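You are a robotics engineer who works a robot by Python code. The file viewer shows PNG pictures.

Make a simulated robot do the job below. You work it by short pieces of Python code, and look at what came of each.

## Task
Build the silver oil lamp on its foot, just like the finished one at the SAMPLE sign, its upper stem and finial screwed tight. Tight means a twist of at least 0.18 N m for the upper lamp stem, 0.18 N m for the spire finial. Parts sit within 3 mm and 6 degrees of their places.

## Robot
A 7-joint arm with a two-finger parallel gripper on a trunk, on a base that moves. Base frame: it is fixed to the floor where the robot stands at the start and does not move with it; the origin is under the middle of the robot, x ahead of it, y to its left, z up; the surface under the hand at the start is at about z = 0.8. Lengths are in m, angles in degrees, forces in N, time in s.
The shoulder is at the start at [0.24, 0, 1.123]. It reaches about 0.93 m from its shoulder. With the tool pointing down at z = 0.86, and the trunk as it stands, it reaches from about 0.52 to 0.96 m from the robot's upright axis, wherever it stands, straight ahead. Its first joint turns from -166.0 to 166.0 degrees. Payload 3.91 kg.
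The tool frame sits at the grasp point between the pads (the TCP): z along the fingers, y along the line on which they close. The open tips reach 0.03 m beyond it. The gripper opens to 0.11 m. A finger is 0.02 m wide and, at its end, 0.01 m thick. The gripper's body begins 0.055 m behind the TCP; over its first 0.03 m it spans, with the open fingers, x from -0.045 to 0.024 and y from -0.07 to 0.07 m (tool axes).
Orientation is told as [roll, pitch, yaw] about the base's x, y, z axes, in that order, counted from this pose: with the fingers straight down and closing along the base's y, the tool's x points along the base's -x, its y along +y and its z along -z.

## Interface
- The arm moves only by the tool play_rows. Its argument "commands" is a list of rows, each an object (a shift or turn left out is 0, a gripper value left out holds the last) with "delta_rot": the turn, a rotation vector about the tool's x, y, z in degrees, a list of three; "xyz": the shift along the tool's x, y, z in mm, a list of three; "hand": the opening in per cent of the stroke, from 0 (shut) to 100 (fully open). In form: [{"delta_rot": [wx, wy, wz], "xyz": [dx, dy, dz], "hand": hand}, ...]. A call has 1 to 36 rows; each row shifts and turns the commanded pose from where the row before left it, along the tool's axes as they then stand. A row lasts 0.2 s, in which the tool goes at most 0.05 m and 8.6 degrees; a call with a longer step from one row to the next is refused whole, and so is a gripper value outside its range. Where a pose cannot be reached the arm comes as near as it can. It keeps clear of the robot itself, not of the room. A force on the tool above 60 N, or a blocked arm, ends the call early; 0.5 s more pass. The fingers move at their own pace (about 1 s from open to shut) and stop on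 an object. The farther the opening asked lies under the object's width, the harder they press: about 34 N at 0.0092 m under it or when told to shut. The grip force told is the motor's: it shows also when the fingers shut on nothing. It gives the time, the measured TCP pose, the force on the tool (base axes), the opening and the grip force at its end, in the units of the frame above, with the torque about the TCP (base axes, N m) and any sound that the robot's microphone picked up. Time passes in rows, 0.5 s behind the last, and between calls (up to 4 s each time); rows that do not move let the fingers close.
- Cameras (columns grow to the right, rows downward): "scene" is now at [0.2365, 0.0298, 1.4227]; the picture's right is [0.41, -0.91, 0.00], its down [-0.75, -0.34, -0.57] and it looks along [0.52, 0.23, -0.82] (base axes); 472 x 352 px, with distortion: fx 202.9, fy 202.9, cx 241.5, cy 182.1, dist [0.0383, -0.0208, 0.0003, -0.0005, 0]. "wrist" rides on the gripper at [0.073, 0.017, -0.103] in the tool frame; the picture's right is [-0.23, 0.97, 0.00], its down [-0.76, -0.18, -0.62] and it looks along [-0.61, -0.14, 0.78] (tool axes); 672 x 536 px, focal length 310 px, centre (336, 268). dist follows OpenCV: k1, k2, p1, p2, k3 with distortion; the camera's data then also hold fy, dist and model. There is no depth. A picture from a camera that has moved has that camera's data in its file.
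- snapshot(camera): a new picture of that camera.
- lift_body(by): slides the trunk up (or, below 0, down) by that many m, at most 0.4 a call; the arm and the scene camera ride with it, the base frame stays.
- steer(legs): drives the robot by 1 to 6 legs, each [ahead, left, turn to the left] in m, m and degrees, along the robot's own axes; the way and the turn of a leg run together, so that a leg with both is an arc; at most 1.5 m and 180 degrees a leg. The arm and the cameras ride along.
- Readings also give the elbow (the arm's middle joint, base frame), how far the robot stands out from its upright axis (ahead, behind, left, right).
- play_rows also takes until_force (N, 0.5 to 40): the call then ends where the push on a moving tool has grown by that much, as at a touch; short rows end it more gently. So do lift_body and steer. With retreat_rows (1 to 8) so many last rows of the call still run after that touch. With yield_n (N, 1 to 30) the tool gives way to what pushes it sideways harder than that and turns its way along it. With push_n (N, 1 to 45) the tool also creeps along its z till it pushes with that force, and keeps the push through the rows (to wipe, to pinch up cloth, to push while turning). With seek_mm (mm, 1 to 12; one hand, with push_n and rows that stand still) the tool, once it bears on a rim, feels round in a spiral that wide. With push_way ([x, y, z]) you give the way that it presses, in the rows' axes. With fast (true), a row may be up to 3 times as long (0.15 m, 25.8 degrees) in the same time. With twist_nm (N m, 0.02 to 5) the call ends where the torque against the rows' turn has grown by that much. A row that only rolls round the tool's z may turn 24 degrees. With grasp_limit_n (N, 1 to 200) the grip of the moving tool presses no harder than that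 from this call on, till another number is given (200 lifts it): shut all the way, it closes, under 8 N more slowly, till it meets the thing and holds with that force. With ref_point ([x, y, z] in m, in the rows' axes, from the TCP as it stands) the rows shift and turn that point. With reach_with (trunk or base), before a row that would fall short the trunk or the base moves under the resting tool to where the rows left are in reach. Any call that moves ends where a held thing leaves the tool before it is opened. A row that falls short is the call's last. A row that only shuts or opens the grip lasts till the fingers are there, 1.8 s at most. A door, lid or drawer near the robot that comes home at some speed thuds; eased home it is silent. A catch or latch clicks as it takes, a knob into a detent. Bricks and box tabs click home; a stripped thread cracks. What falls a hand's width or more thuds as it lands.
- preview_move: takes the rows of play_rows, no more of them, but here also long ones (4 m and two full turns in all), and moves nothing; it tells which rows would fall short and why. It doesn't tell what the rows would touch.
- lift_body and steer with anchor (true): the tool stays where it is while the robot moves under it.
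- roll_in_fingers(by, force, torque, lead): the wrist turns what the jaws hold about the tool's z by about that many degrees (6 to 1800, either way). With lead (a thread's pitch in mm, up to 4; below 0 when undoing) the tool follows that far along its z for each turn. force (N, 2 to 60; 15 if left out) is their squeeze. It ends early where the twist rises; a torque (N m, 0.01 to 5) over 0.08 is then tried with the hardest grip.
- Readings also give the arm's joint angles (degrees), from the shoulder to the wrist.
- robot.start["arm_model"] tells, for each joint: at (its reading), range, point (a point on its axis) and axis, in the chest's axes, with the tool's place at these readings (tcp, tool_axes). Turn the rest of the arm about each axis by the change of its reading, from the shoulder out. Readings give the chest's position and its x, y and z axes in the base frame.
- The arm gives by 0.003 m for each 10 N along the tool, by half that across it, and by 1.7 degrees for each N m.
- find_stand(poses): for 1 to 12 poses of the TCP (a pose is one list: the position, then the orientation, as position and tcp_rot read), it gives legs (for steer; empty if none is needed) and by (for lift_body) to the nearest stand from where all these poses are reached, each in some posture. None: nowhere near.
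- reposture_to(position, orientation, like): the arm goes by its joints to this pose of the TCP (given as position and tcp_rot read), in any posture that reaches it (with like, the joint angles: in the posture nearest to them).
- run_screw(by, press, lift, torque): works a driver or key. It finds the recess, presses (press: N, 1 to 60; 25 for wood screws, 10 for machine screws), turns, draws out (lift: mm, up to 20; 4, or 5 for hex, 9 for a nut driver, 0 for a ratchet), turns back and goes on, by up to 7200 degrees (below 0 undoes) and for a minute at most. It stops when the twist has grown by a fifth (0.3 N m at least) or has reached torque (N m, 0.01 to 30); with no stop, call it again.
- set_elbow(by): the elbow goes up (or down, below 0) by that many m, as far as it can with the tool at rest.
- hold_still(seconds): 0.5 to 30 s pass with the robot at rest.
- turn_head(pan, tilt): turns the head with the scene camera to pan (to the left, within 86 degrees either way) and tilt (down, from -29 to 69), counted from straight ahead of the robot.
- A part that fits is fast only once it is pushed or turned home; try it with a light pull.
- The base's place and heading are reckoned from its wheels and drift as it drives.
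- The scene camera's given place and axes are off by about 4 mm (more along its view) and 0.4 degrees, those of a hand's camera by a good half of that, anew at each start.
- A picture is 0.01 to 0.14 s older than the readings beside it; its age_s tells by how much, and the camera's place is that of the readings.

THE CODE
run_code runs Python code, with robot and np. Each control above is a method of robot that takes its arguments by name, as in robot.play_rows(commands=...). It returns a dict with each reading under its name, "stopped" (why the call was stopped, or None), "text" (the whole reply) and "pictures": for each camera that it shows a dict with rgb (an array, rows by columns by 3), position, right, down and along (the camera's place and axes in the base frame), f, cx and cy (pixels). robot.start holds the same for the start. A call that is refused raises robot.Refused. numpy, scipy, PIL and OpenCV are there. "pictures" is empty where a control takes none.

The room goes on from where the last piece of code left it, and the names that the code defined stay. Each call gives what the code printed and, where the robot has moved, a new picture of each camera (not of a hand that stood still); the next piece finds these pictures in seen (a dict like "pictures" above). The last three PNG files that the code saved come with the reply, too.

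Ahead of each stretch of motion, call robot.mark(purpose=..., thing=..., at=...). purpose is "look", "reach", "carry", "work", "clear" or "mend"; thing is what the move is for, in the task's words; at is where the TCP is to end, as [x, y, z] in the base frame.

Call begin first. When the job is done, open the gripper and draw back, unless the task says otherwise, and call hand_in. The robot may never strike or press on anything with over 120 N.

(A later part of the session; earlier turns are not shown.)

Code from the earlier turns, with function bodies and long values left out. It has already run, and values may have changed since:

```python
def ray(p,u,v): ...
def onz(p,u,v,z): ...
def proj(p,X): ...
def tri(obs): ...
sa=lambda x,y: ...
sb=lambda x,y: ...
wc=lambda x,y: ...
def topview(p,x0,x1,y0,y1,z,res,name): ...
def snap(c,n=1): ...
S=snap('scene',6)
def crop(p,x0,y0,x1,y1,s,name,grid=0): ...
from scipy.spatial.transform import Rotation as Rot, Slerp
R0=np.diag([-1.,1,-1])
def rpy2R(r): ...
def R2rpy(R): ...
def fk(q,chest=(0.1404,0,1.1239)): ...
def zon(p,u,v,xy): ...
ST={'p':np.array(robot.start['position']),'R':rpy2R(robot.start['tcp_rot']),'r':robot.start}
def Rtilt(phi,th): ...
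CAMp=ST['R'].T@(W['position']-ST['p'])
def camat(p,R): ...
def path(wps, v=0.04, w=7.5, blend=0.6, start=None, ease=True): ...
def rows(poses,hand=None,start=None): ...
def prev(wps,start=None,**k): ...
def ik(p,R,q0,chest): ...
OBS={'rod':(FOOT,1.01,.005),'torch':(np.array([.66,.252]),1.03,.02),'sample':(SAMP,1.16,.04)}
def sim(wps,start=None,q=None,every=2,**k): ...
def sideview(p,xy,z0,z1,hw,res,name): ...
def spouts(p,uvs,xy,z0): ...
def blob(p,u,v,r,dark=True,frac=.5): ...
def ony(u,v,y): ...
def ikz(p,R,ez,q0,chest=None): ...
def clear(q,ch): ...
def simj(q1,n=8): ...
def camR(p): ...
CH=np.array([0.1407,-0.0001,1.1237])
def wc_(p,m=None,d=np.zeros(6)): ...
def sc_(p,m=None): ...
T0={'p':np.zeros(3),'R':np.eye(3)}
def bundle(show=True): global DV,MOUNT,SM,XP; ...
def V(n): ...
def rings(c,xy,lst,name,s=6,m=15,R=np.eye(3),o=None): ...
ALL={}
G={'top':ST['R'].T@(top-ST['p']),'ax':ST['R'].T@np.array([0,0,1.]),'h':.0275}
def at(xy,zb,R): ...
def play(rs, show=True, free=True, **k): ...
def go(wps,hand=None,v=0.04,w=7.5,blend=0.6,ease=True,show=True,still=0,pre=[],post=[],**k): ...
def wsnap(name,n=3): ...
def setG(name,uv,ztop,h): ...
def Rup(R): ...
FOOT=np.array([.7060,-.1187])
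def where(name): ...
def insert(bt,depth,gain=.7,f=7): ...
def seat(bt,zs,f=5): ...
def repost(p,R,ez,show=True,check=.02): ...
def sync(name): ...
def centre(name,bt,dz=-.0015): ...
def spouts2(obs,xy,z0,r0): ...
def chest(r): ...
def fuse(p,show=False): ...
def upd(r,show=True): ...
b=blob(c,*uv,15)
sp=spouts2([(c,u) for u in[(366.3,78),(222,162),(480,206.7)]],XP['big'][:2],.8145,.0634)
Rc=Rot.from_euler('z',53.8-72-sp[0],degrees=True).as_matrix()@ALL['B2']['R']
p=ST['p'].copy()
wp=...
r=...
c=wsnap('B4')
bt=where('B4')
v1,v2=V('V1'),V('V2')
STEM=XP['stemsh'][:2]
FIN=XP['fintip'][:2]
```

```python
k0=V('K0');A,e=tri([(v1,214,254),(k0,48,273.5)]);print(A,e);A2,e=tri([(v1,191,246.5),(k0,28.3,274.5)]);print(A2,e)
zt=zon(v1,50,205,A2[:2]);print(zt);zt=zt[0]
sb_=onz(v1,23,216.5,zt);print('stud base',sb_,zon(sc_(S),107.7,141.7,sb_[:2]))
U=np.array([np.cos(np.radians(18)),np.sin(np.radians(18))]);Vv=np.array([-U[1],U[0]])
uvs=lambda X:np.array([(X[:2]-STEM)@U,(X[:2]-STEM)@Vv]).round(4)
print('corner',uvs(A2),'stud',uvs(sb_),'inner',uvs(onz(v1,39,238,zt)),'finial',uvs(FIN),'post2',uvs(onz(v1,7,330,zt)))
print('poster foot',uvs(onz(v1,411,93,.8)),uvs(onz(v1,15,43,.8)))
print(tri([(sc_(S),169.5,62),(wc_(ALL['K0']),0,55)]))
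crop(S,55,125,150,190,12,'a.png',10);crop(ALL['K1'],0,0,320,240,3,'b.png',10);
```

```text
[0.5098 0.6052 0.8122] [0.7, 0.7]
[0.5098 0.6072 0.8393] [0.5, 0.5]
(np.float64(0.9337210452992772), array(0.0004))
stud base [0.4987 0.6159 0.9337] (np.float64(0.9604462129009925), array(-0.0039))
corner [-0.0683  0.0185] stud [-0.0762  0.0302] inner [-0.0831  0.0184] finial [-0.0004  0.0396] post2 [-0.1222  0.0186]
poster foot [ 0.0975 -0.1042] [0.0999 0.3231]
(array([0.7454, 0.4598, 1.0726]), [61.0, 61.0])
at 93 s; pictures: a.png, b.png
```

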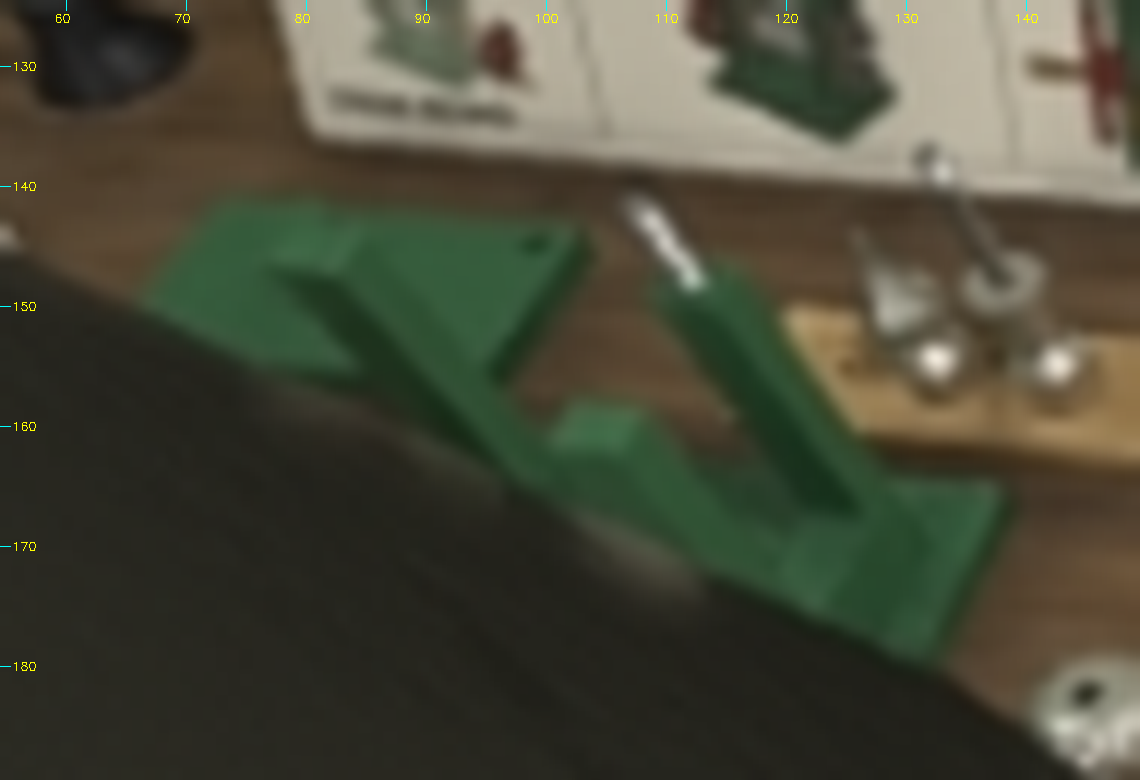

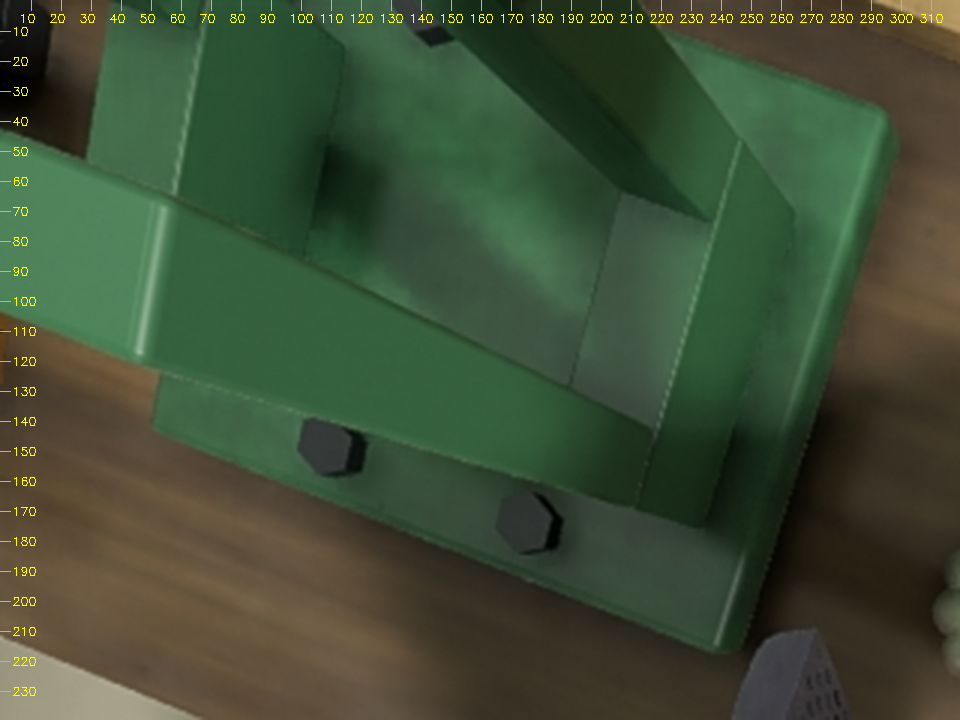

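```python
o,d=ray(sc_(S),169.5,62);t=(-.104-(o[:2]-STEM)@Vv)/(d[:2]@Vv);X=o+d*t;print('poster top',X,uvs(X))
Rst=Rtilt(130,0);pst=np.r_[STEM,.871];Rf=Rtilt(18,0);pf=np.r_[FIN,.848]
print(robot.find_stand(poses=[list(pst)+list(R2rpy(Rst)),list(pf)+list(R2rpy(Rf)),list(FOOT)+[1.15,0,0,0],list(FOOT)+[1.06,0,0,0]])['text'])
for dy in(0,.06):
  for p_,R_ in[(pst,Rst),(pst+[0,0,.1],Rst),(pf,Rf),(pf+[0,0,.15],Rf),(np.r_[FOOT,1.16],R0),(np.r_[FOOT,1.06],R0)]:
    q,e,el=ikz(p_,R_,1.2,np.array([10,100,-90,90,-90,80,0.]),CH+[0,dy,0]);print(dy,q.round(0),round(e,1),el.round(2))
```

```text
poster top [0.8471 0.5879 1.0617] [ 0.2466 -0.104 ]
legs: [[0.075, 0.15, 0.0]]
by: 0.0
0 [ -50.  103. -147.   41.  -35.   69.  -58.] 0.6 [0.46 0.29 1.18]
0 [ -44.  105. -121.   40.  -56.   83.  -53.] 0.0 [0.47 0.27 1.2 ]
0 [ -57.   94. -147.   22.  -34.   74.   51.] 5.9 [0.42 0.31 1.12]
0 [ -59.  103. -147.   15.  -32.   89.   49.] 4.8 [0.41 0.32 1.17]
0 [  62.  100.  -63.   95.  -76.  115. -141.] 0.1 [ 0.43 -0.3   1.2 ]
0 [  67.  101.  -78.  104.  -76.   99. -142.] 0.0 [ 0.41 -0.31  1.2 ]
0.06 [ -33.  106. -126.   64.  -58.   67.  -45.] 0.0 [0.52 0.28 1.2 ]
0.06 [ -27.  104. -103.   64.  -72.   84.  -42.] 0.0 [0.54 0.25 1.2 ]
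0.06 [ -47.  106. -147.   53.  -36.   62.   58.] 0.1 [0.47 0.33 1.2 ]
0.06 [ -35.  103. -102.   52.  -72.   89.   68.] 0.0 [0.51 0.29 1.2 ]
0.06 [  67.  101.  -64.   91.  -78.  115. -150.] 0.1 [ 0.41 -0.25  1.21]
0.06 [  72.  101.  -79.  100.  -77.   99. -150.] 0.0 [ 0.38 -0.26  1.2 ]
at 93 s; pictures: scene, wrist
```

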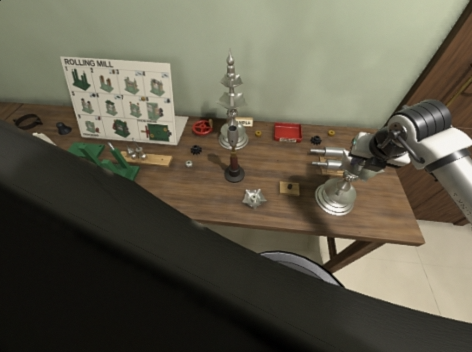

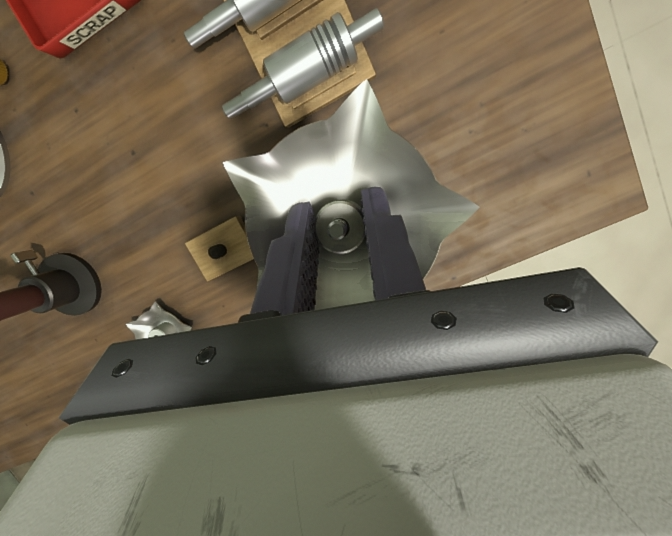

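```python
p=ST['p'].copy();up=np.array([.69,-.115,1.09])
robot.mark(purpose='clear',thing='big oil dish',at=up.tolist())
r=play([{'hand':30}],show=False)
r=go([(p+[0,0,.035],None),(up,None)],v=.035,show=False)
cA=wsnap('C0')
robot.mark(purpose='reach',thing='upper lamp stem',at=pst.tolist())
r=robot.steer(legs=[[0,.08,0]]);print(r['text'])
```

```text
C0 [ 0.6907 -0.1143  1.0911] [  -0.17   25.33 -176.63]
time_s: 96.7
position: [0.6893, -0.035, 1.0911]
tcp_rot: [-0.2, 25.3, -176.6]
wrist_force: [-0.6, 0.3, -0.5]
ft_torque: [-0.06, 0.02, -0.02]
finger_gap: 0.033
grip_force: 0.0
joint angles: [78.3, 93.1, -67.3, 122.0, -91.7, 88.4, 40.9]
elbow: [0.3448, -0.2624, 1.1596]
trunk travel left (down, up): [-0.642, 0.04]
robot x, y, heading: [-0.0001, 0.0772, 0.2]
stands out: [0.734, 0.34, 0.34, 0.412]
chest position: [0.1395, 0.08, 1.128]
chest axes: [[1.0, -0.0002, 0.0], [0.0002, 1.0, -0.0003], [0.0, 0.0003, 1.0]]
head pan, tilt: [24.2, 55.0]
at 97 s; pictures: scene, wrist
```

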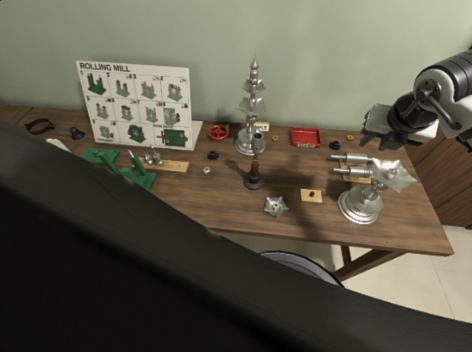

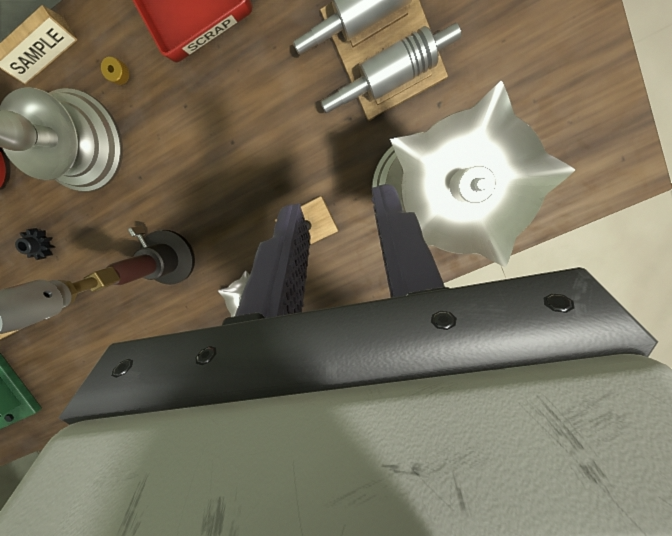

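```python
CH=np.array([.139,.0797,1.1275])
def chest(r):
    c=np.array(r['chest position']);o=.5*(c+CH)
    if abs(c[2]-CH[2])>.0015:o[2]=c[2]
    return o
upd(r,False);c=wsnap('C1');fuse(ALL['C1'],True)
rings(c,FOOT,[(1.0106,.003),(.999,.012)],'a.png',s=12,m=8);rings(cA,FOOT,[(1.0106,.003),(.999,.012)],'b.png',s=12,m=8)
print(proj(c,XP['brass']),blob(c,110,68,5))
print(spouts2([(c,u) for u in[(501,80),(575,170),(388,139)]],FOOT,.9915,.0634))
OBS['rod']=(FOOT,1.011,.005);OBS['dish']=(FOOT,.992,.063);OBS['post']=(np.array([.499,.616]),.96,.01)
def clear(q,ch):
    p,R,J=fk(q,ch)
    sp=[(J[3]+(J[5]-J[3])*t,.06) for t in np.linspace(0,1,10)]+[(p-R[:,2]*d,.05) for d in(.12,.16)]+[(p+R@CAMp,.028)]+[(p+R@np.array([-.01,y,-.085]),.035) for y in(-.045,0,.045)]+[(p+R@np.array([0,y,z]),.012) for y in(-.028,0,.028) for z in(-.03,.02)]
    return {n:float(round(min(np.hypot(max(0,np.linalg.norm(c[:2]-o[0])-o[2]),max(0,c[2]-o[1]))-r for c,r in sp),3)) for n,o in OBS.items()}
def sim(wps,start=None,q=None,every=2,**k):
    q=np.array(ST['r']['joint angles']) if q is None else q;ch=chest(ST['r']);ps=path(wps,start=start,**k)
    for i,(p,R) in enumerate(ps):
        q,e=ik(p,R,q,ch)
        if i%every==0 or i==len(ps)-1: print(i,p.round(3),q.round(0),'e%.1f'%e,'elb',fk(q,ch)[2][3].round(2),clear(q,ch))
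    return q
mid=np.array([.66,.22,1.11]);Rm=Rtilt(60,12)
q0=np.array(r['joint angles']);q2,e,el=ikz(mid,Rm,1.29,q0);print(q2.round(0),e)
for t in np.linspace(0,1,6):
    qq=q0+(q2-q0)*t;print(fk(qq,CH)[0].round(3),clear(qq,CH))
wp=[(np.array([.62,.42,1.09]),Rtilt(100,5)),(np.r_[STEM+[.003,-.015],1.02],Rst),(np.r_[STEM,.965],Rst)]
sim(wp+[(pst,Rst)],start=(mid,Rm),q=q2);
```

```text
C1 [ 0.69   -0.0351  1.0913] [  -0.15   25.27 -176.57]
fk [ 0.6897 -0.0348  1.0915] [  -0.13   25.22 -176.64] rd [0.6893, -0.035, 1.0911] [-0.2, 25.3, -176.6] cam [ 0.6912 -0.0359  1.0912] [  -0.12   25.33 -176.45]
[109.3991  67.3814] (110.33146047592163, 68.40669345855713, 5.945253849029541, 7.78949499130249)
(np.float64(53.8), array([ 0.0637,  0.9927,  0.7043, -0.1182]), np.float64(0.92))
[ 49. 115. -77. 114. -63.  79.   8.] 2.5200660796218456e-05
[ 0.689 -0.035  1.091] {'rod': 0.069, 'torch': 0.229, 'sample': 0.306, 'post': 0.613, 'dish': 0.069}
[0.695 0.018 1.092] {'rod': 0.112, 'torch': 0.181, 'sample': 0.267, 'post': 0.573, 'dish': 0.084}
[0.694 0.071 1.095] {'rod': 0.163, 'torch': 0.132, 'sample': 0.218, 'post': 0.534, 'dish': 0.122}
[0.687 0.122 1.098] {'rod': 0.213, 'torch': 0.088, 'sample': 0.166, 'post': 0.493, 'dish': 0.17}
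[0.676 0.172 1.103] {'rod': 0.257, 'torch': 0.057, 'sample': 0.127, 'post': 0.446, 'dish': 0.22}
[0.659 0.22  1.11 ] {'rod': 0.283, 'torch': 0.052, 'sample': 0.108, 'post': 0.402, 'dish': 0.269}
0 [0.657 0.233 1.109] [ 47. 116. -77. 114. -63.  79.   7.] e0.0 elb [ 0.49 -0.13  1.29] {'rod': 0.282, 'torch': 0.05, 'sample': 0.103, 'post': 0.39, 'dish': 0.271}
2 [0.644 0.301 1.102] [ 35. 115. -80. 110. -64.  81.   1.] e0.0 elb [ 0.52 -0.07  1.29] {'rod': 0.271, 'torch': 0.049, 'sample': 0.095, 'post': 0.328, 'dish': 0.261}
4 [0.63  0.372 1.095] [ 21. 115. -83. 103. -64.  84.  -7.] e0.0 elb [ 0.56 -0.01  1.28] {'rod': 0.266, 'torch': 0.101, 'sample': 0.088, 'post': 0.266, 'dish': 0.255}
6 [0.615 0.443 1.081] [  8. 113. -87.  95. -66.  86. -16.] e0.0 elb [0.57 0.07 1.27] {'rod': 0.282, 'torch': 0.169, 'sample': 0.126, 'post': 0.202, 'dish': 0.263}
8 [0.601 0.513 1.053] [ -5. 109. -92.  86. -70.  88. -25.] e0.0 elb [0.57 0.14 1.25] {'rod': 0.313, 'torch': 0.171, 'sample': 0.165, 'post': 0.135, 'dish': 0.284}
10 [0.586 0.581 1.023] [-18. 106. -95.  74. -73.  89. -36.] e0.0 elb [0.56 0.22 1.22] {'rod': 0.36, 'torch': 0.152, 'sample': 0.175, 'post': 0.072, 'dish': 0.323}
12 [0.581 0.609 0.958] [-23. 100. -99.  70. -77.  85. -39.] e0.0 elb [0.55 0.25 1.19] {'rod': 0.371, 'torch': 0.123, 'sample': 0.175, 'post': 0.043, 'dish': 0.328}
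14 [0.58  0.611 0.885] [ -24.   95. -103.   69.  -81.   80.  -38.] e0.0 elb [0.56 0.25 1.15] {'rod': 0.361, 'torch': 0.089, 'sample': 0.174, 'post': 0.024, 'dish': 0.315}
15 [0.58  0.611 0.871] [ -24.   94. -104.   69.  -81.   79.  -39.] e0.0 elb [0.55 0.26 1.14] {'rod': 0.36, 'torch': 0.083, 'sample': 0.174, 'post': 0.023, 'dish': 0.313}
at 97 s; pictures: a.png, b.png
```

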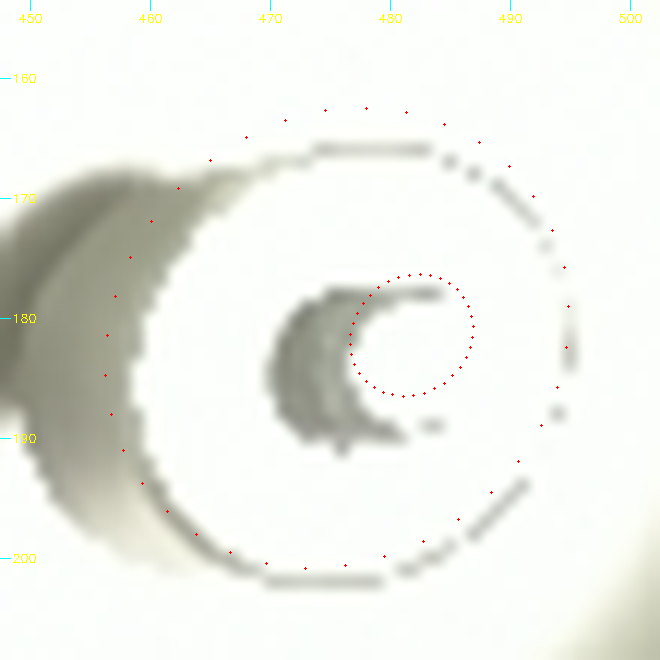

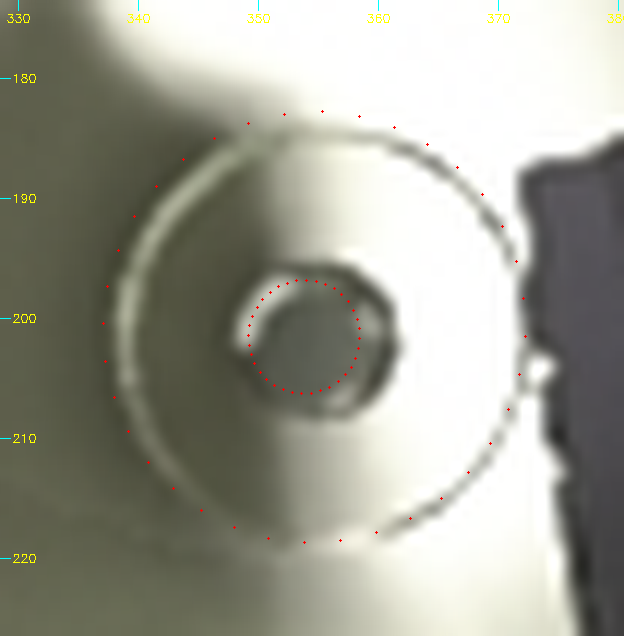

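```python
FOOT=np.array([.7050,-.1188])
r=repost(mid,Rm,1.29,show=False)
r=go(wp,hand=32,still=1)
c=wsnap('U1');rings(c,STEM,[(.9163,.003),(.8615,.012),(.832,.0133),(.812,.0133)],'a.png',s=7,m=30)
```

```text
to [ 49. 115. -77. 114. -63.  79.   8.] [ 0.48 -0.14  1.29] {'rod': 0.1, 'torch': 0.051, 'sample': 0.108, 'post': 0.402, 'dish': 0.077}
time_s: 101.6
position: [0.5809, 0.6099, 0.9636]
tcp_rot: [-0.1, 0.2, -50.2]
wrist_force: [-0.4, -0.2, -0.3]
ft_torque: [0.01, 0.0, 0.0]
finger_gap: 0.0364
grip_force: 0.0
joint angles: [-22.9, 97.5, -94.4, 68.7, -81.1, 88.6, -38.6]
elbow: [0.5571, 0.2508, 1.1694]
joints allow a turn about the tool's z of: [210.0, -130.0]
chest position: [0.1396, 0.0801, 1.1283]
meas-cmd mm [ 0.5  0.5 -1.1] [ 0.06  0.27 -0.2 ]
U1 [0.5812 0.6115 0.9638] [ -0.18   0.2  -50.18]
at 102 s; pictures: scene, wrist, a.png
```

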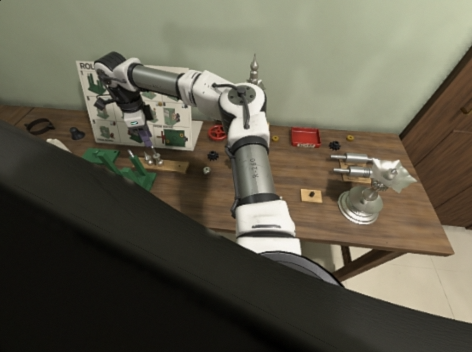

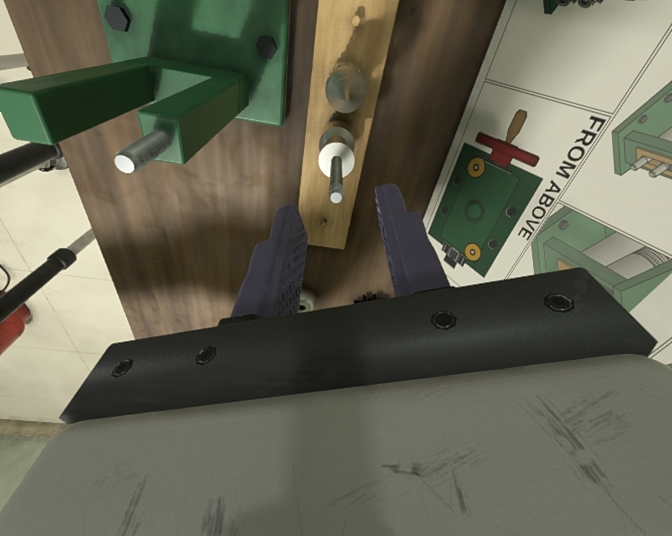

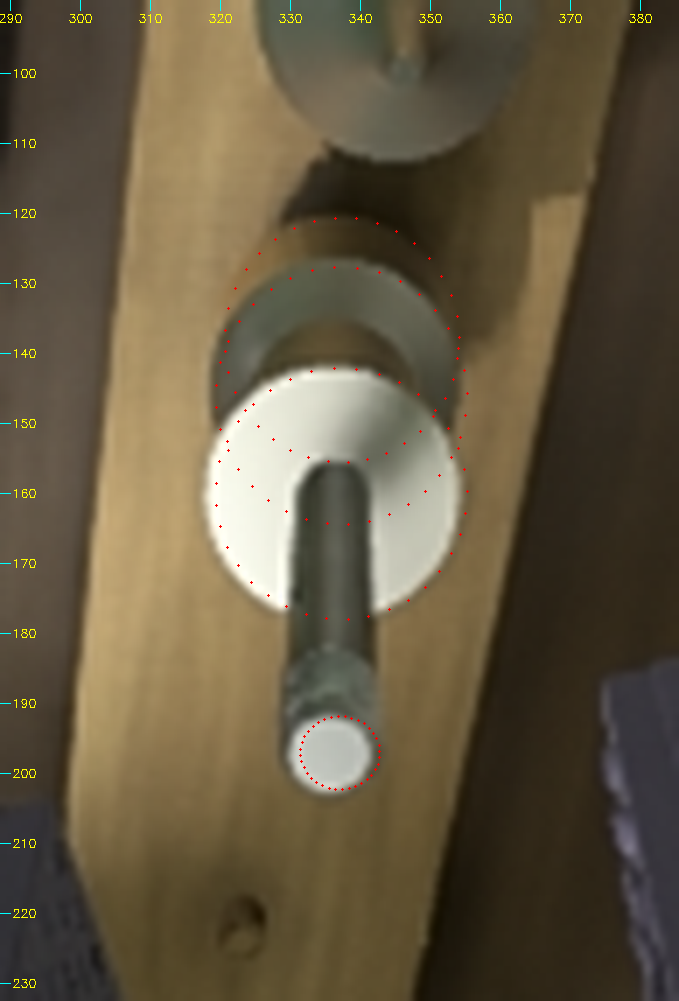

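```python
b=blob(c,335.7,197.3,9,dark=False);s1=onz(c,*b[:2],.9163);s2=onz(c,336,160,.8615);print(b,s1,s2)
STEM=.5*(s1+s2)[:2];sync('U1');pst=np.r_[STEM,.871]
r=go([(pst+[0,0,.03],Rst),(pst,Rst)],v=.02,still=1)
c=wsnap('U2');rings(c,STEM,[(.9163,.003),(.8615,.012),(.832,.0133),(.812,.0133)],'a.png',s=5,m=30)
print(ALL['U2']['R'].T@(np.r_[STEM,.8615]-ALL['U2']['p']))
```

```text
(335.5780963897705, 197.28750896453857, 10.718324661254883, 11.422767639160156) [0.5798 0.6102 0.9163] [0.5795 0.6107 0.8615]
time_s: 103.5
position: [0.5796, 0.6099, 0.8703]
tcp_rot: [0.0, 0.2, -50.2]
wrist_force: [0.0, 0.6, -0.6]
ft_torque: [-0.01, 0.0, 0.02]
finger_gap: 0.0364
grip_force: 0.0
joint angles: [-23.0, 90.6, -99.2, 69.2, -85.9, 81.5, -37.9]
elbow: [0.5563, 0.252, 1.1277]
joints allow a turn about the tool's z of: [210.0, -130.0]
chest position: [0.1395, 0.08, 1.1283]
meas-cmd mm [ 0.1 -0.3 -0.3] [ 0.12  0.19 -0.24]
U2 [0.5799 0.6101 0.8707] [ -0.09   0.27 -50.19]
[0.0004 0.0001 0.0092]
at 104 s; pictures: scene, wrist, a.png
```

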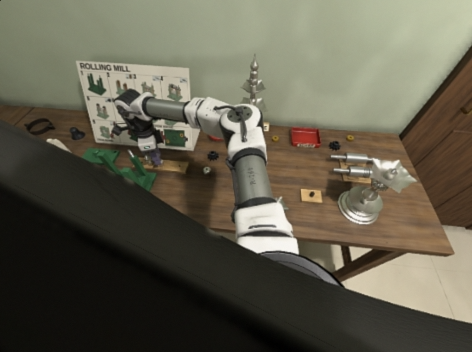

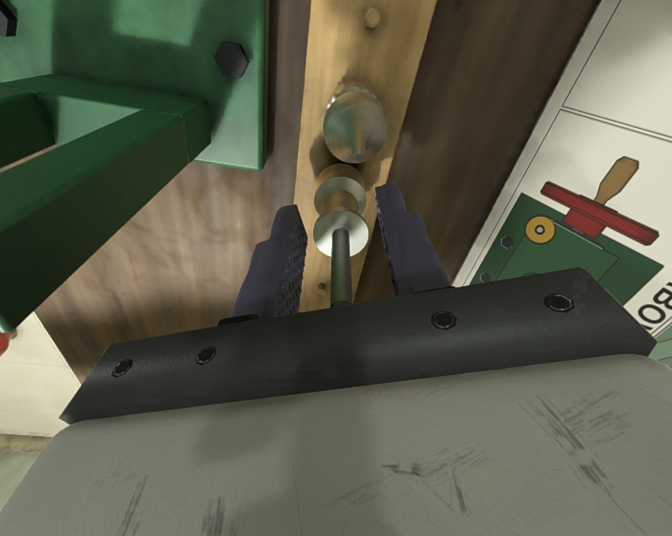

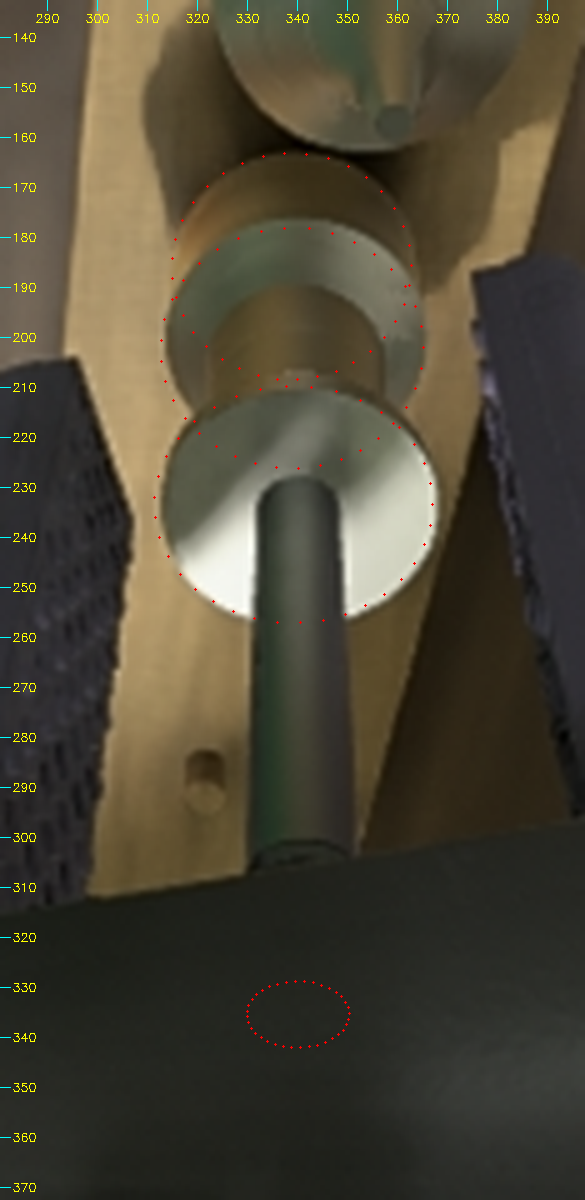

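```python
r=play([{'hand':0}])
c=wsnap('U3');rings(c,STEM,[(.9163,.003),(.8615,.012),(.832,.0133),(.812,.0133)],'a.png',s=5,m=30)
u2=wc_(ALL['U2']);print('finial tip',onz(u2,359.2,157,.8776),tri([(u2,359.2,157),(wc_(ALL['U1']),346.3,99.5)]))
Rp=Rtilt(170,0);p=ST['p'].copy()
wp=[(p+[0,0,.07],None),(p+[.003,-.02,.16],None),(np.array([.60,.42,1.115]),Rtilt(140,0)),(np.array([.625,.2,1.125]),Rtilt(152,0)),(np.r_[FOOT+[-.003,.015],1.10],Rp),(np.r_[FOOT,1.085],Rp)]
sim(wp);prev(wp);
ct=wc_(T0)
for dz in(.005,.015,.025,.03,.04):print(dz,proj(ct,[0,0,.0587+dz]))
```

```text
time_s: 104.3
position: [0.5796, 0.6098, 0.8703]
tcp_rot: [-0.1, 0.2, -50.2]
wrist_force: [-0.5, -0.1, 0.5]
mean force: [0.13, 0.13, -0.16]
ft_torque: [0.01, -0.02, 0.01]
finger_gap: 0.0228
grip_force: 34.1
joint angles: [-23.0, 90.6, -99.2, 69.2, -85.8, 81.5, -37.9]
elbow: [0.5563, 0.252, 1.1277]
joints allow a turn about the tool's z of: [210.0, -130.0]
chest position: [0.1395, 0.08, 1.1283]
meas-cmd mm [-0.2 -0.2 -0.2] [ 0.05  0.22 -0.16]
U3 [0.5797 0.61   0.8707] [ -0.16   0.3  -50.19]
finial tip [0.5675 0.6478 0.8776] (array([0.567 , 0.6484, 0.8798]), [0.1, 0.1])
0 [0.58  0.61  0.885] [-23.  92. -99.  70. -85.  83. -38.] e0.0 elb [0.56 0.25 1.13] {'rod': 0.353, 'torch': 0.076, 'sample': 0.172, 'post': 0.023, 'dish': 0.305}
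2 [0.58  0.606 0.958] [-22.  97. -95.  71. -81.  88. -38.] e0.0 elb [0.56 0.24 1.17] {'rod': 0.359, 'torch': 0.107, 'sample': 0.171, 'post': 0.044, 'dish': 0.315}
4 [0.583 0.583 1.028] [-18. 103. -91.  74. -78.  93. -38.] e0.0 elb [0.56 0.22 1.21] {'rod': 0.354, 'torch': 0.139, 'sample': 0.172, 'post': 0.074, 'dish': 0.315}
6 [0.59  0.519 1.066] [ -7. 106. -86.  85. -75.  95. -41.] e0.0 elb [0.58 0.16 1.23] {'rod': 0.312, 'torch': 0.16, 'sample': 0.169, 'post': 0.138, 'dish': 0.279}
8 [0.597 0.449 1.1  ] [  4. 108. -80.  94. -71.  98. -45.] e0.0 elb [0.58 0.09 1.24] {'rod': 0.274, 'torch': 0.172, 'sample': 0.172, 'post': 0.202, 'dish': 0.251}
10 [0.605 0.377 1.117] [ 15. 107. -75. 102. -70. 100. -51.] e0.0 elb [0.58 0.02 1.24] {'rod': 0.239, 'torch': 0.116, 'sample': 0.137, 'post': 0.264, 'dish': 0.224}
12 [0.614 0.299 1.12 ] [ 27. 105. -70. 109. -69. 103. -60.] e0.0 elb [ 0.56 -0.05  1.23] {'rod': 0.212, 'torch': 0.076, 'sample': 0.12, 'post': 0.329, 'dish': 0.2}
14 [0.623 0.222 1.124] [ 38. 102. -66. 113. -69. 106. -70.] e0.0 elb [ 0.53 -0.11  1.22] {'rod': 0.205, 'torch': 0.065, 'sample': 0.13, 'post': 0.398, 'dish': 0.19}
16 [0.638 0.147 1.121] [ 48.  98. -64. 114. -71. 110. -84.] e0.0 elb [ 0.5  -0.16  1.19] {'rod': 0.211, 'torch': 0.083, 'sample': 0.157, 'post': 0.468, 'dish': 0.19}
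18 [0.657 0.072 1.114] [ 56.  95. -63. 112. -75. 112. -99.] e0.0 elb [ 0.47 -0.2   1.17] {'rod': 0.177, 'torch': 0.138, 'sample': 0.2, 'post': 0.537, 'dish': 0.139}
20 [ 0.676 -0.002  1.108] [  62.   92.  -63.  108.  -79.  114. -115.] e0.0 elb [ 0.43 -0.22  1.16] {'rod': 0.108, 'torch': 0.205, 'sample': 0.254, 'post': 0.607, 'dish': 0.09}
22 [ 0.695 -0.077  1.102] [  67.   91.  -64.  101.  -84.  115. -133.] e0.0 elb [ 0.41 -0.24  1.15] {'rod': 0.061, 'torch': 0.277, 'sample': 0.315, 'post': 0.678, 'dish': 0.078}
24 [ 0.705 -0.119  1.085] [  69.   90.  -66.   97.  -87.  114. -142.] e0.0 elb [ 0.4  -0.24  1.14] {'rod': 0.042, 'torch': 0.31, 'sample': 0.351, 'post': 0.713, 'dish': 0.061}
25 every row is in reach
0.005 [338.5595 183.5236]
0.015 [338.4616 176.5862]
0.025 [338.3717 170.2132]
0.03 [338.3295 167.2173]
0.04 [338.2498 161.57  ]
at 104 s; pictures: scene, wrist, a.png
```

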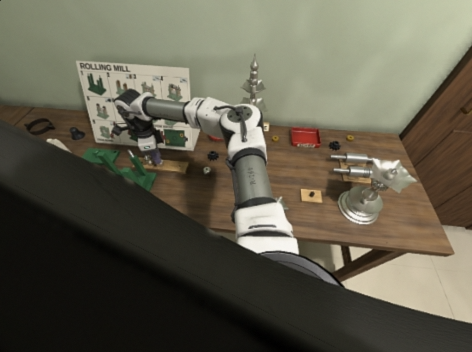

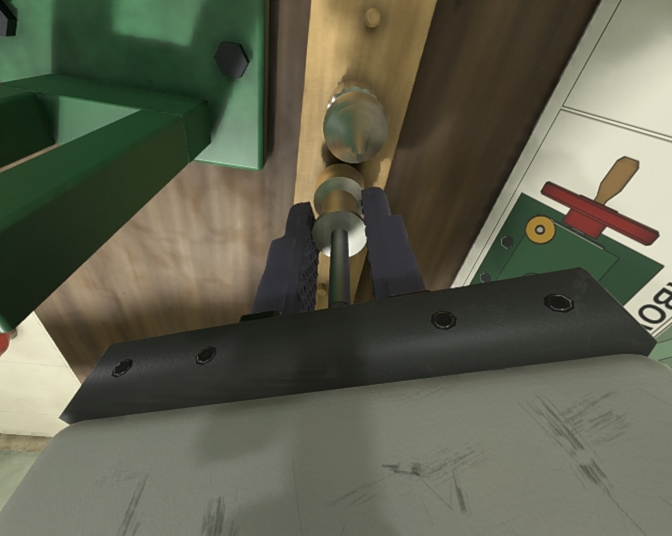

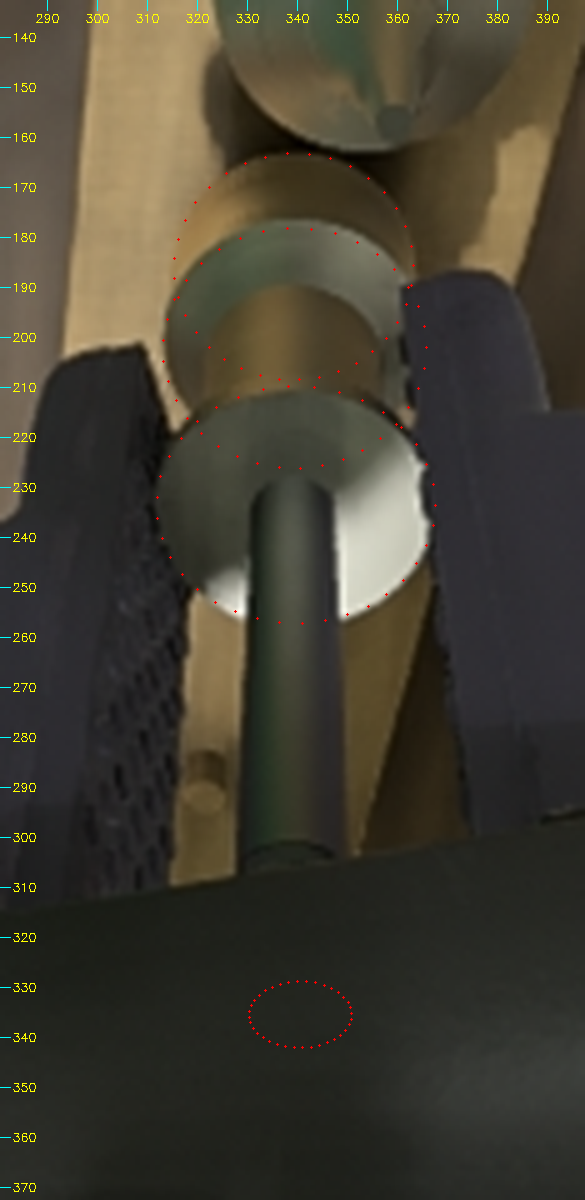

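```python
FIN=np.array([.5672,.6481])
setG('U3',(339.2,234.3),.8615,.0495);Rp=Rtilt(178,0)
robot.mark(purpose='carry',thing='upper lamp stem',at=at(FOOT,1.009,Rp).tolist())
wp=[(p+[0,0,.07],None),(p+[.003,-.02,.16],None),(np.array([.60,.42,1.115]),Rtilt(142,0)),(np.array([.625,.2,1.128]),Rtilt(157,0)),(at(FOOT+[-.002,.012],1.045,Rp),Rp),(at(FOOT,1.018,Rp),Rp)]
r=go(wp,still=2,v=.035)
c=wsnap('U4');bt=where('U4')
def held(name,lst,fn,s=5,m=30):
    v=ALL[name];a=v['R']@G['ax'];Rr=Rot.from_rotvec(np.cross([0,0,1.],a)).as_matrix()
    rings(wc_(v),None,lst,fn,s=s,m=m,R=Rr,o=v['p']+v['R']@G['top'])
held('U4',[(0,.012),(-.0305,.0133),(-.0495,.0133),(.042,.004)],'a.png')
rings(c,FOOT,[(.9915,.0634),(.999,.012),(.979,.012)],'b.png',s=4,m=10)
```

```text
{'top': array([0.0006, 0.0001, 0.0092]), 'ax': array([ 0.0052, -0.0028, -1.    ]), 'h': 0.0495, 'uv': (339.2, 234.3)}
time_s: 110.4
position: [0.7072, -0.1203, 1.0795]
tcp_rot: [0.2, -0.2, -1.8]
wrist_force: [0.2, -0.1, -1.0]
mean force: [0.02, -0.1, -1.23]
ft_torque: [0.03, -0.03, -0.02]
finger_gap: 0.0228
grip_force: 34.0
joint angles: [72.7, 101.2, -76.8, 96.8, -77.1, 101.4, -151.5]
elbow: [0.3774, -0.2477, 1.202]
joints allow a turn about the tool's z of: [170.0, -20.0]
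chest position: [0.1396, 0.08, 1.1278]
meas-cmd mm [ 1.2 -0.2  3.1] [ 0.08 -0.15  0.2 ]
U4 [ 0.7067 -0.1191  1.0795] [ 0.08 -0.09 -1.77]
bottom [ 0.7064 -0.1188  1.0208] err mm [1.4 0. ] axis [-0.0068 -0.004   1.    ]
at 110 s; pictures: scene, wrist, a.png, b.png
```

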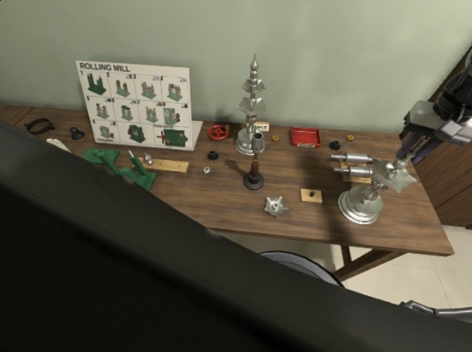

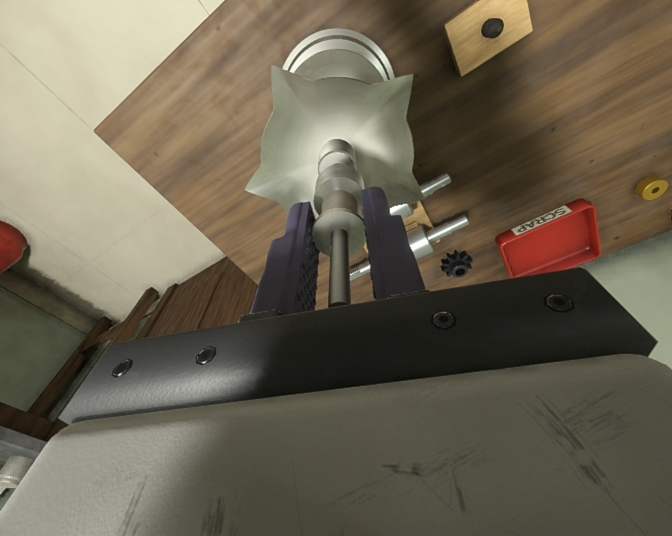

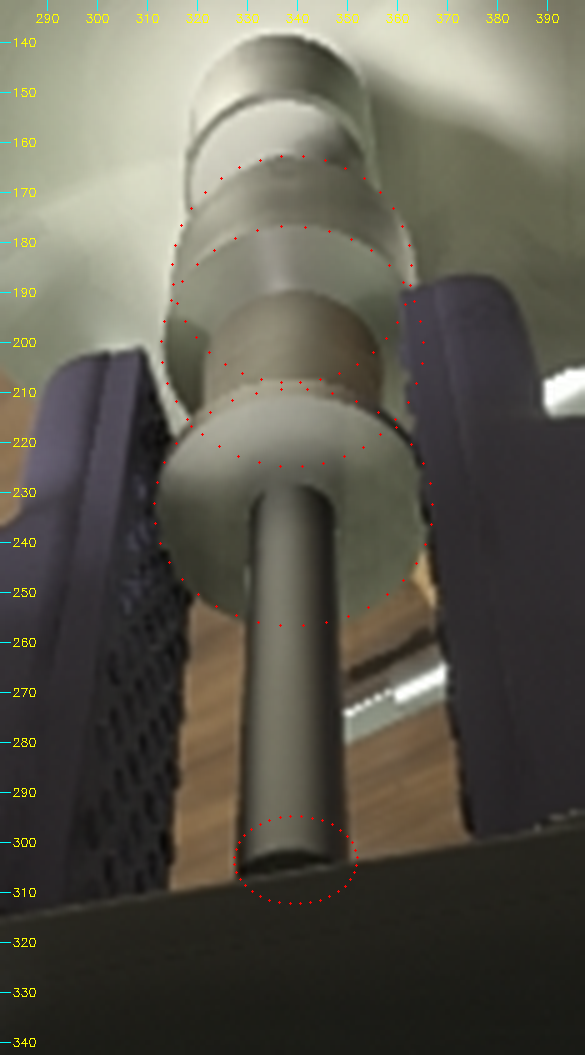

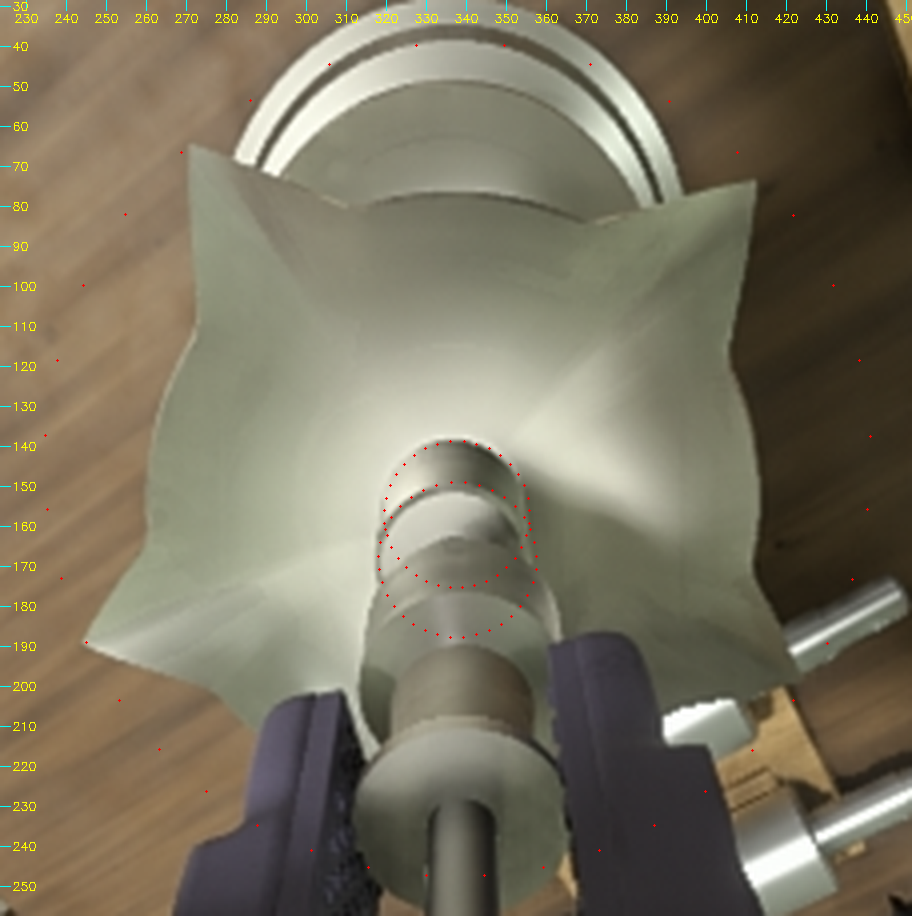

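```python
print(spouts2([(c,u) for u in[(270.5,64.3),(412.7,73.5),(243.5,189.3),(423.3,199.3)]],FOOT,.9915,.0634))
fuse(ALL['U4'],True)
crop(cA,230,80,480,320,4,'a.png',10);print(onz(cA,354.2,201.8,1.0106),onz(cA,355.8,202.2,.999))
print(proj(c,XP['brass']),blob(c,655.5,190,5))
```

```text
(np.float64(53.7), array([ 0.0632,  0.9921,  0.7049, -0.1198]), np.float64(0.51))
fk [ 0.7061 -0.1185  1.08  ] [ 0.01 -0.1  -1.8 ] rd [0.7072, -0.1203, 1.0795] [0.2, -0.2, -1.8] cam [ 0.7074 -0.119   1.0787] [ 0.07  0.06 -1.7 ]
[ 0.7058 -0.1189  1.0106] [ 0.7051 -0.1194  0.999 ]
[656.0687 190.3102] (655.080090045929, 189.79434871673584, 4.264257431030273, 8.556374549865723)
at 110 s; pictures: a.png
```

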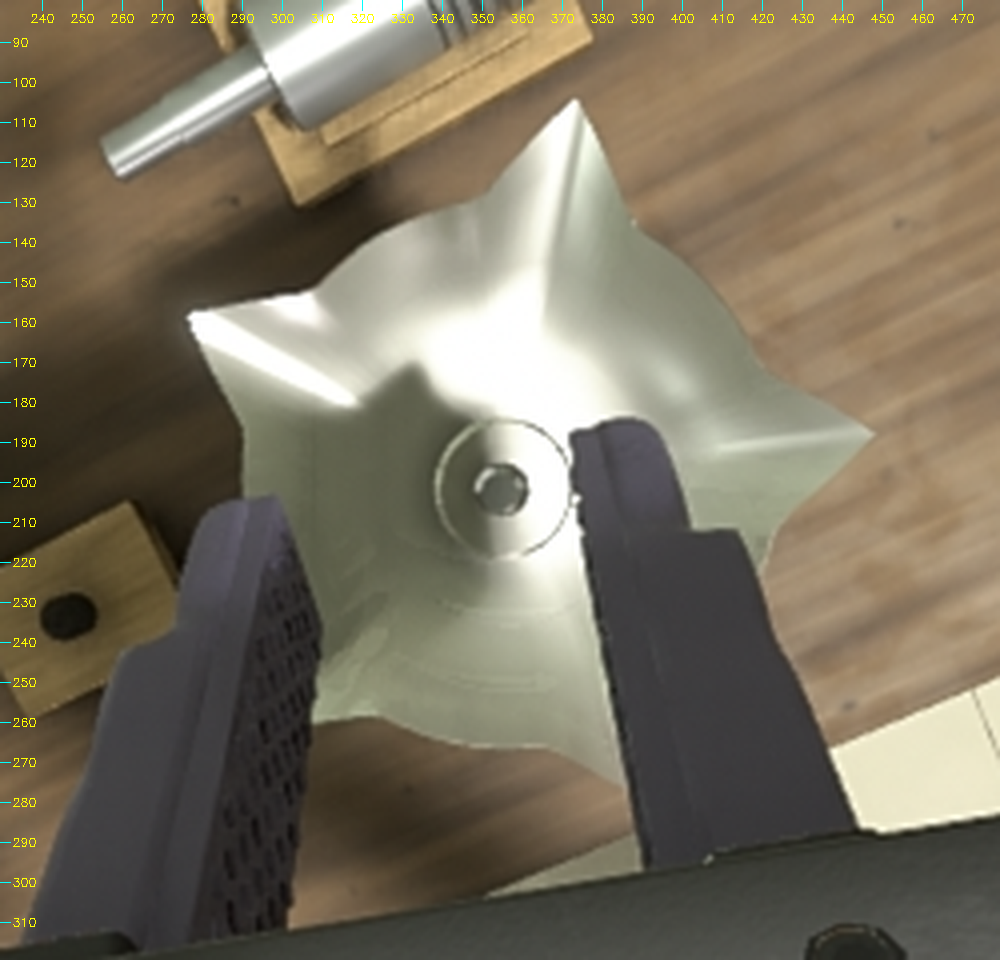

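```python
FOOT=np.array([.7054,-.1194]);p=ST['p'].copy();d=np.r_[(FOOT-bt[:2])*.85,0]
r=play(rows([(p+d+[0,0,-z],ST['R']) for z in(.003,.006,.008,.01,.012,.014,.016,.018)]),until_force=3)
c=wsnap('U5');bt=where('U5')
held('U5',[(0,.012),(-.0305,.0133),(-.0495,.0133),(.042,.004)],'a.png')
rings(c,FOOT,[(.9915,.0634),(.999,.012),(.979,.012)],'b.png',s=4,m=10)
```

```text
time_s: 112.6
position: [0.7047, -0.1194, 1.0636]
tcp_rot: [0.2, -0.1, -1.8]
wrist_force: [-2.3, 2.0, 0.0]
ft_torque: [0.05, 0.02, -0.01]
finger_gap: 0.0228
grip_force: 34.5
joint angles: [73.2, 100.0, -77.9, 98.0, -78.2, 100.2, -151.2]
elbow: [0.3748, -0.2516, 1.194]
joints allow a turn about the tool's z of: [200.0, -20.0]
chest position: [0.1394, 0.0803, 1.1278]
stopped in row 8: the force on the tool changed by as much as was asked; the commanded pose now lies on the row's line, as far along as the tool got
meas-cmd mm [-0.   0.6  4.3] [ 0.11 -0.08  0.09]
U5 [ 0.7053 -0.1189  1.0637] [ 0.13 -0.11 -1.8 ]
bottom [ 0.705  -0.1185  1.005 ] err mm [-0.4  0.9] axis [-0.0072 -0.0049  1.    ]
at 113 s; pictures: scene, wrist, a.png, b.png
```

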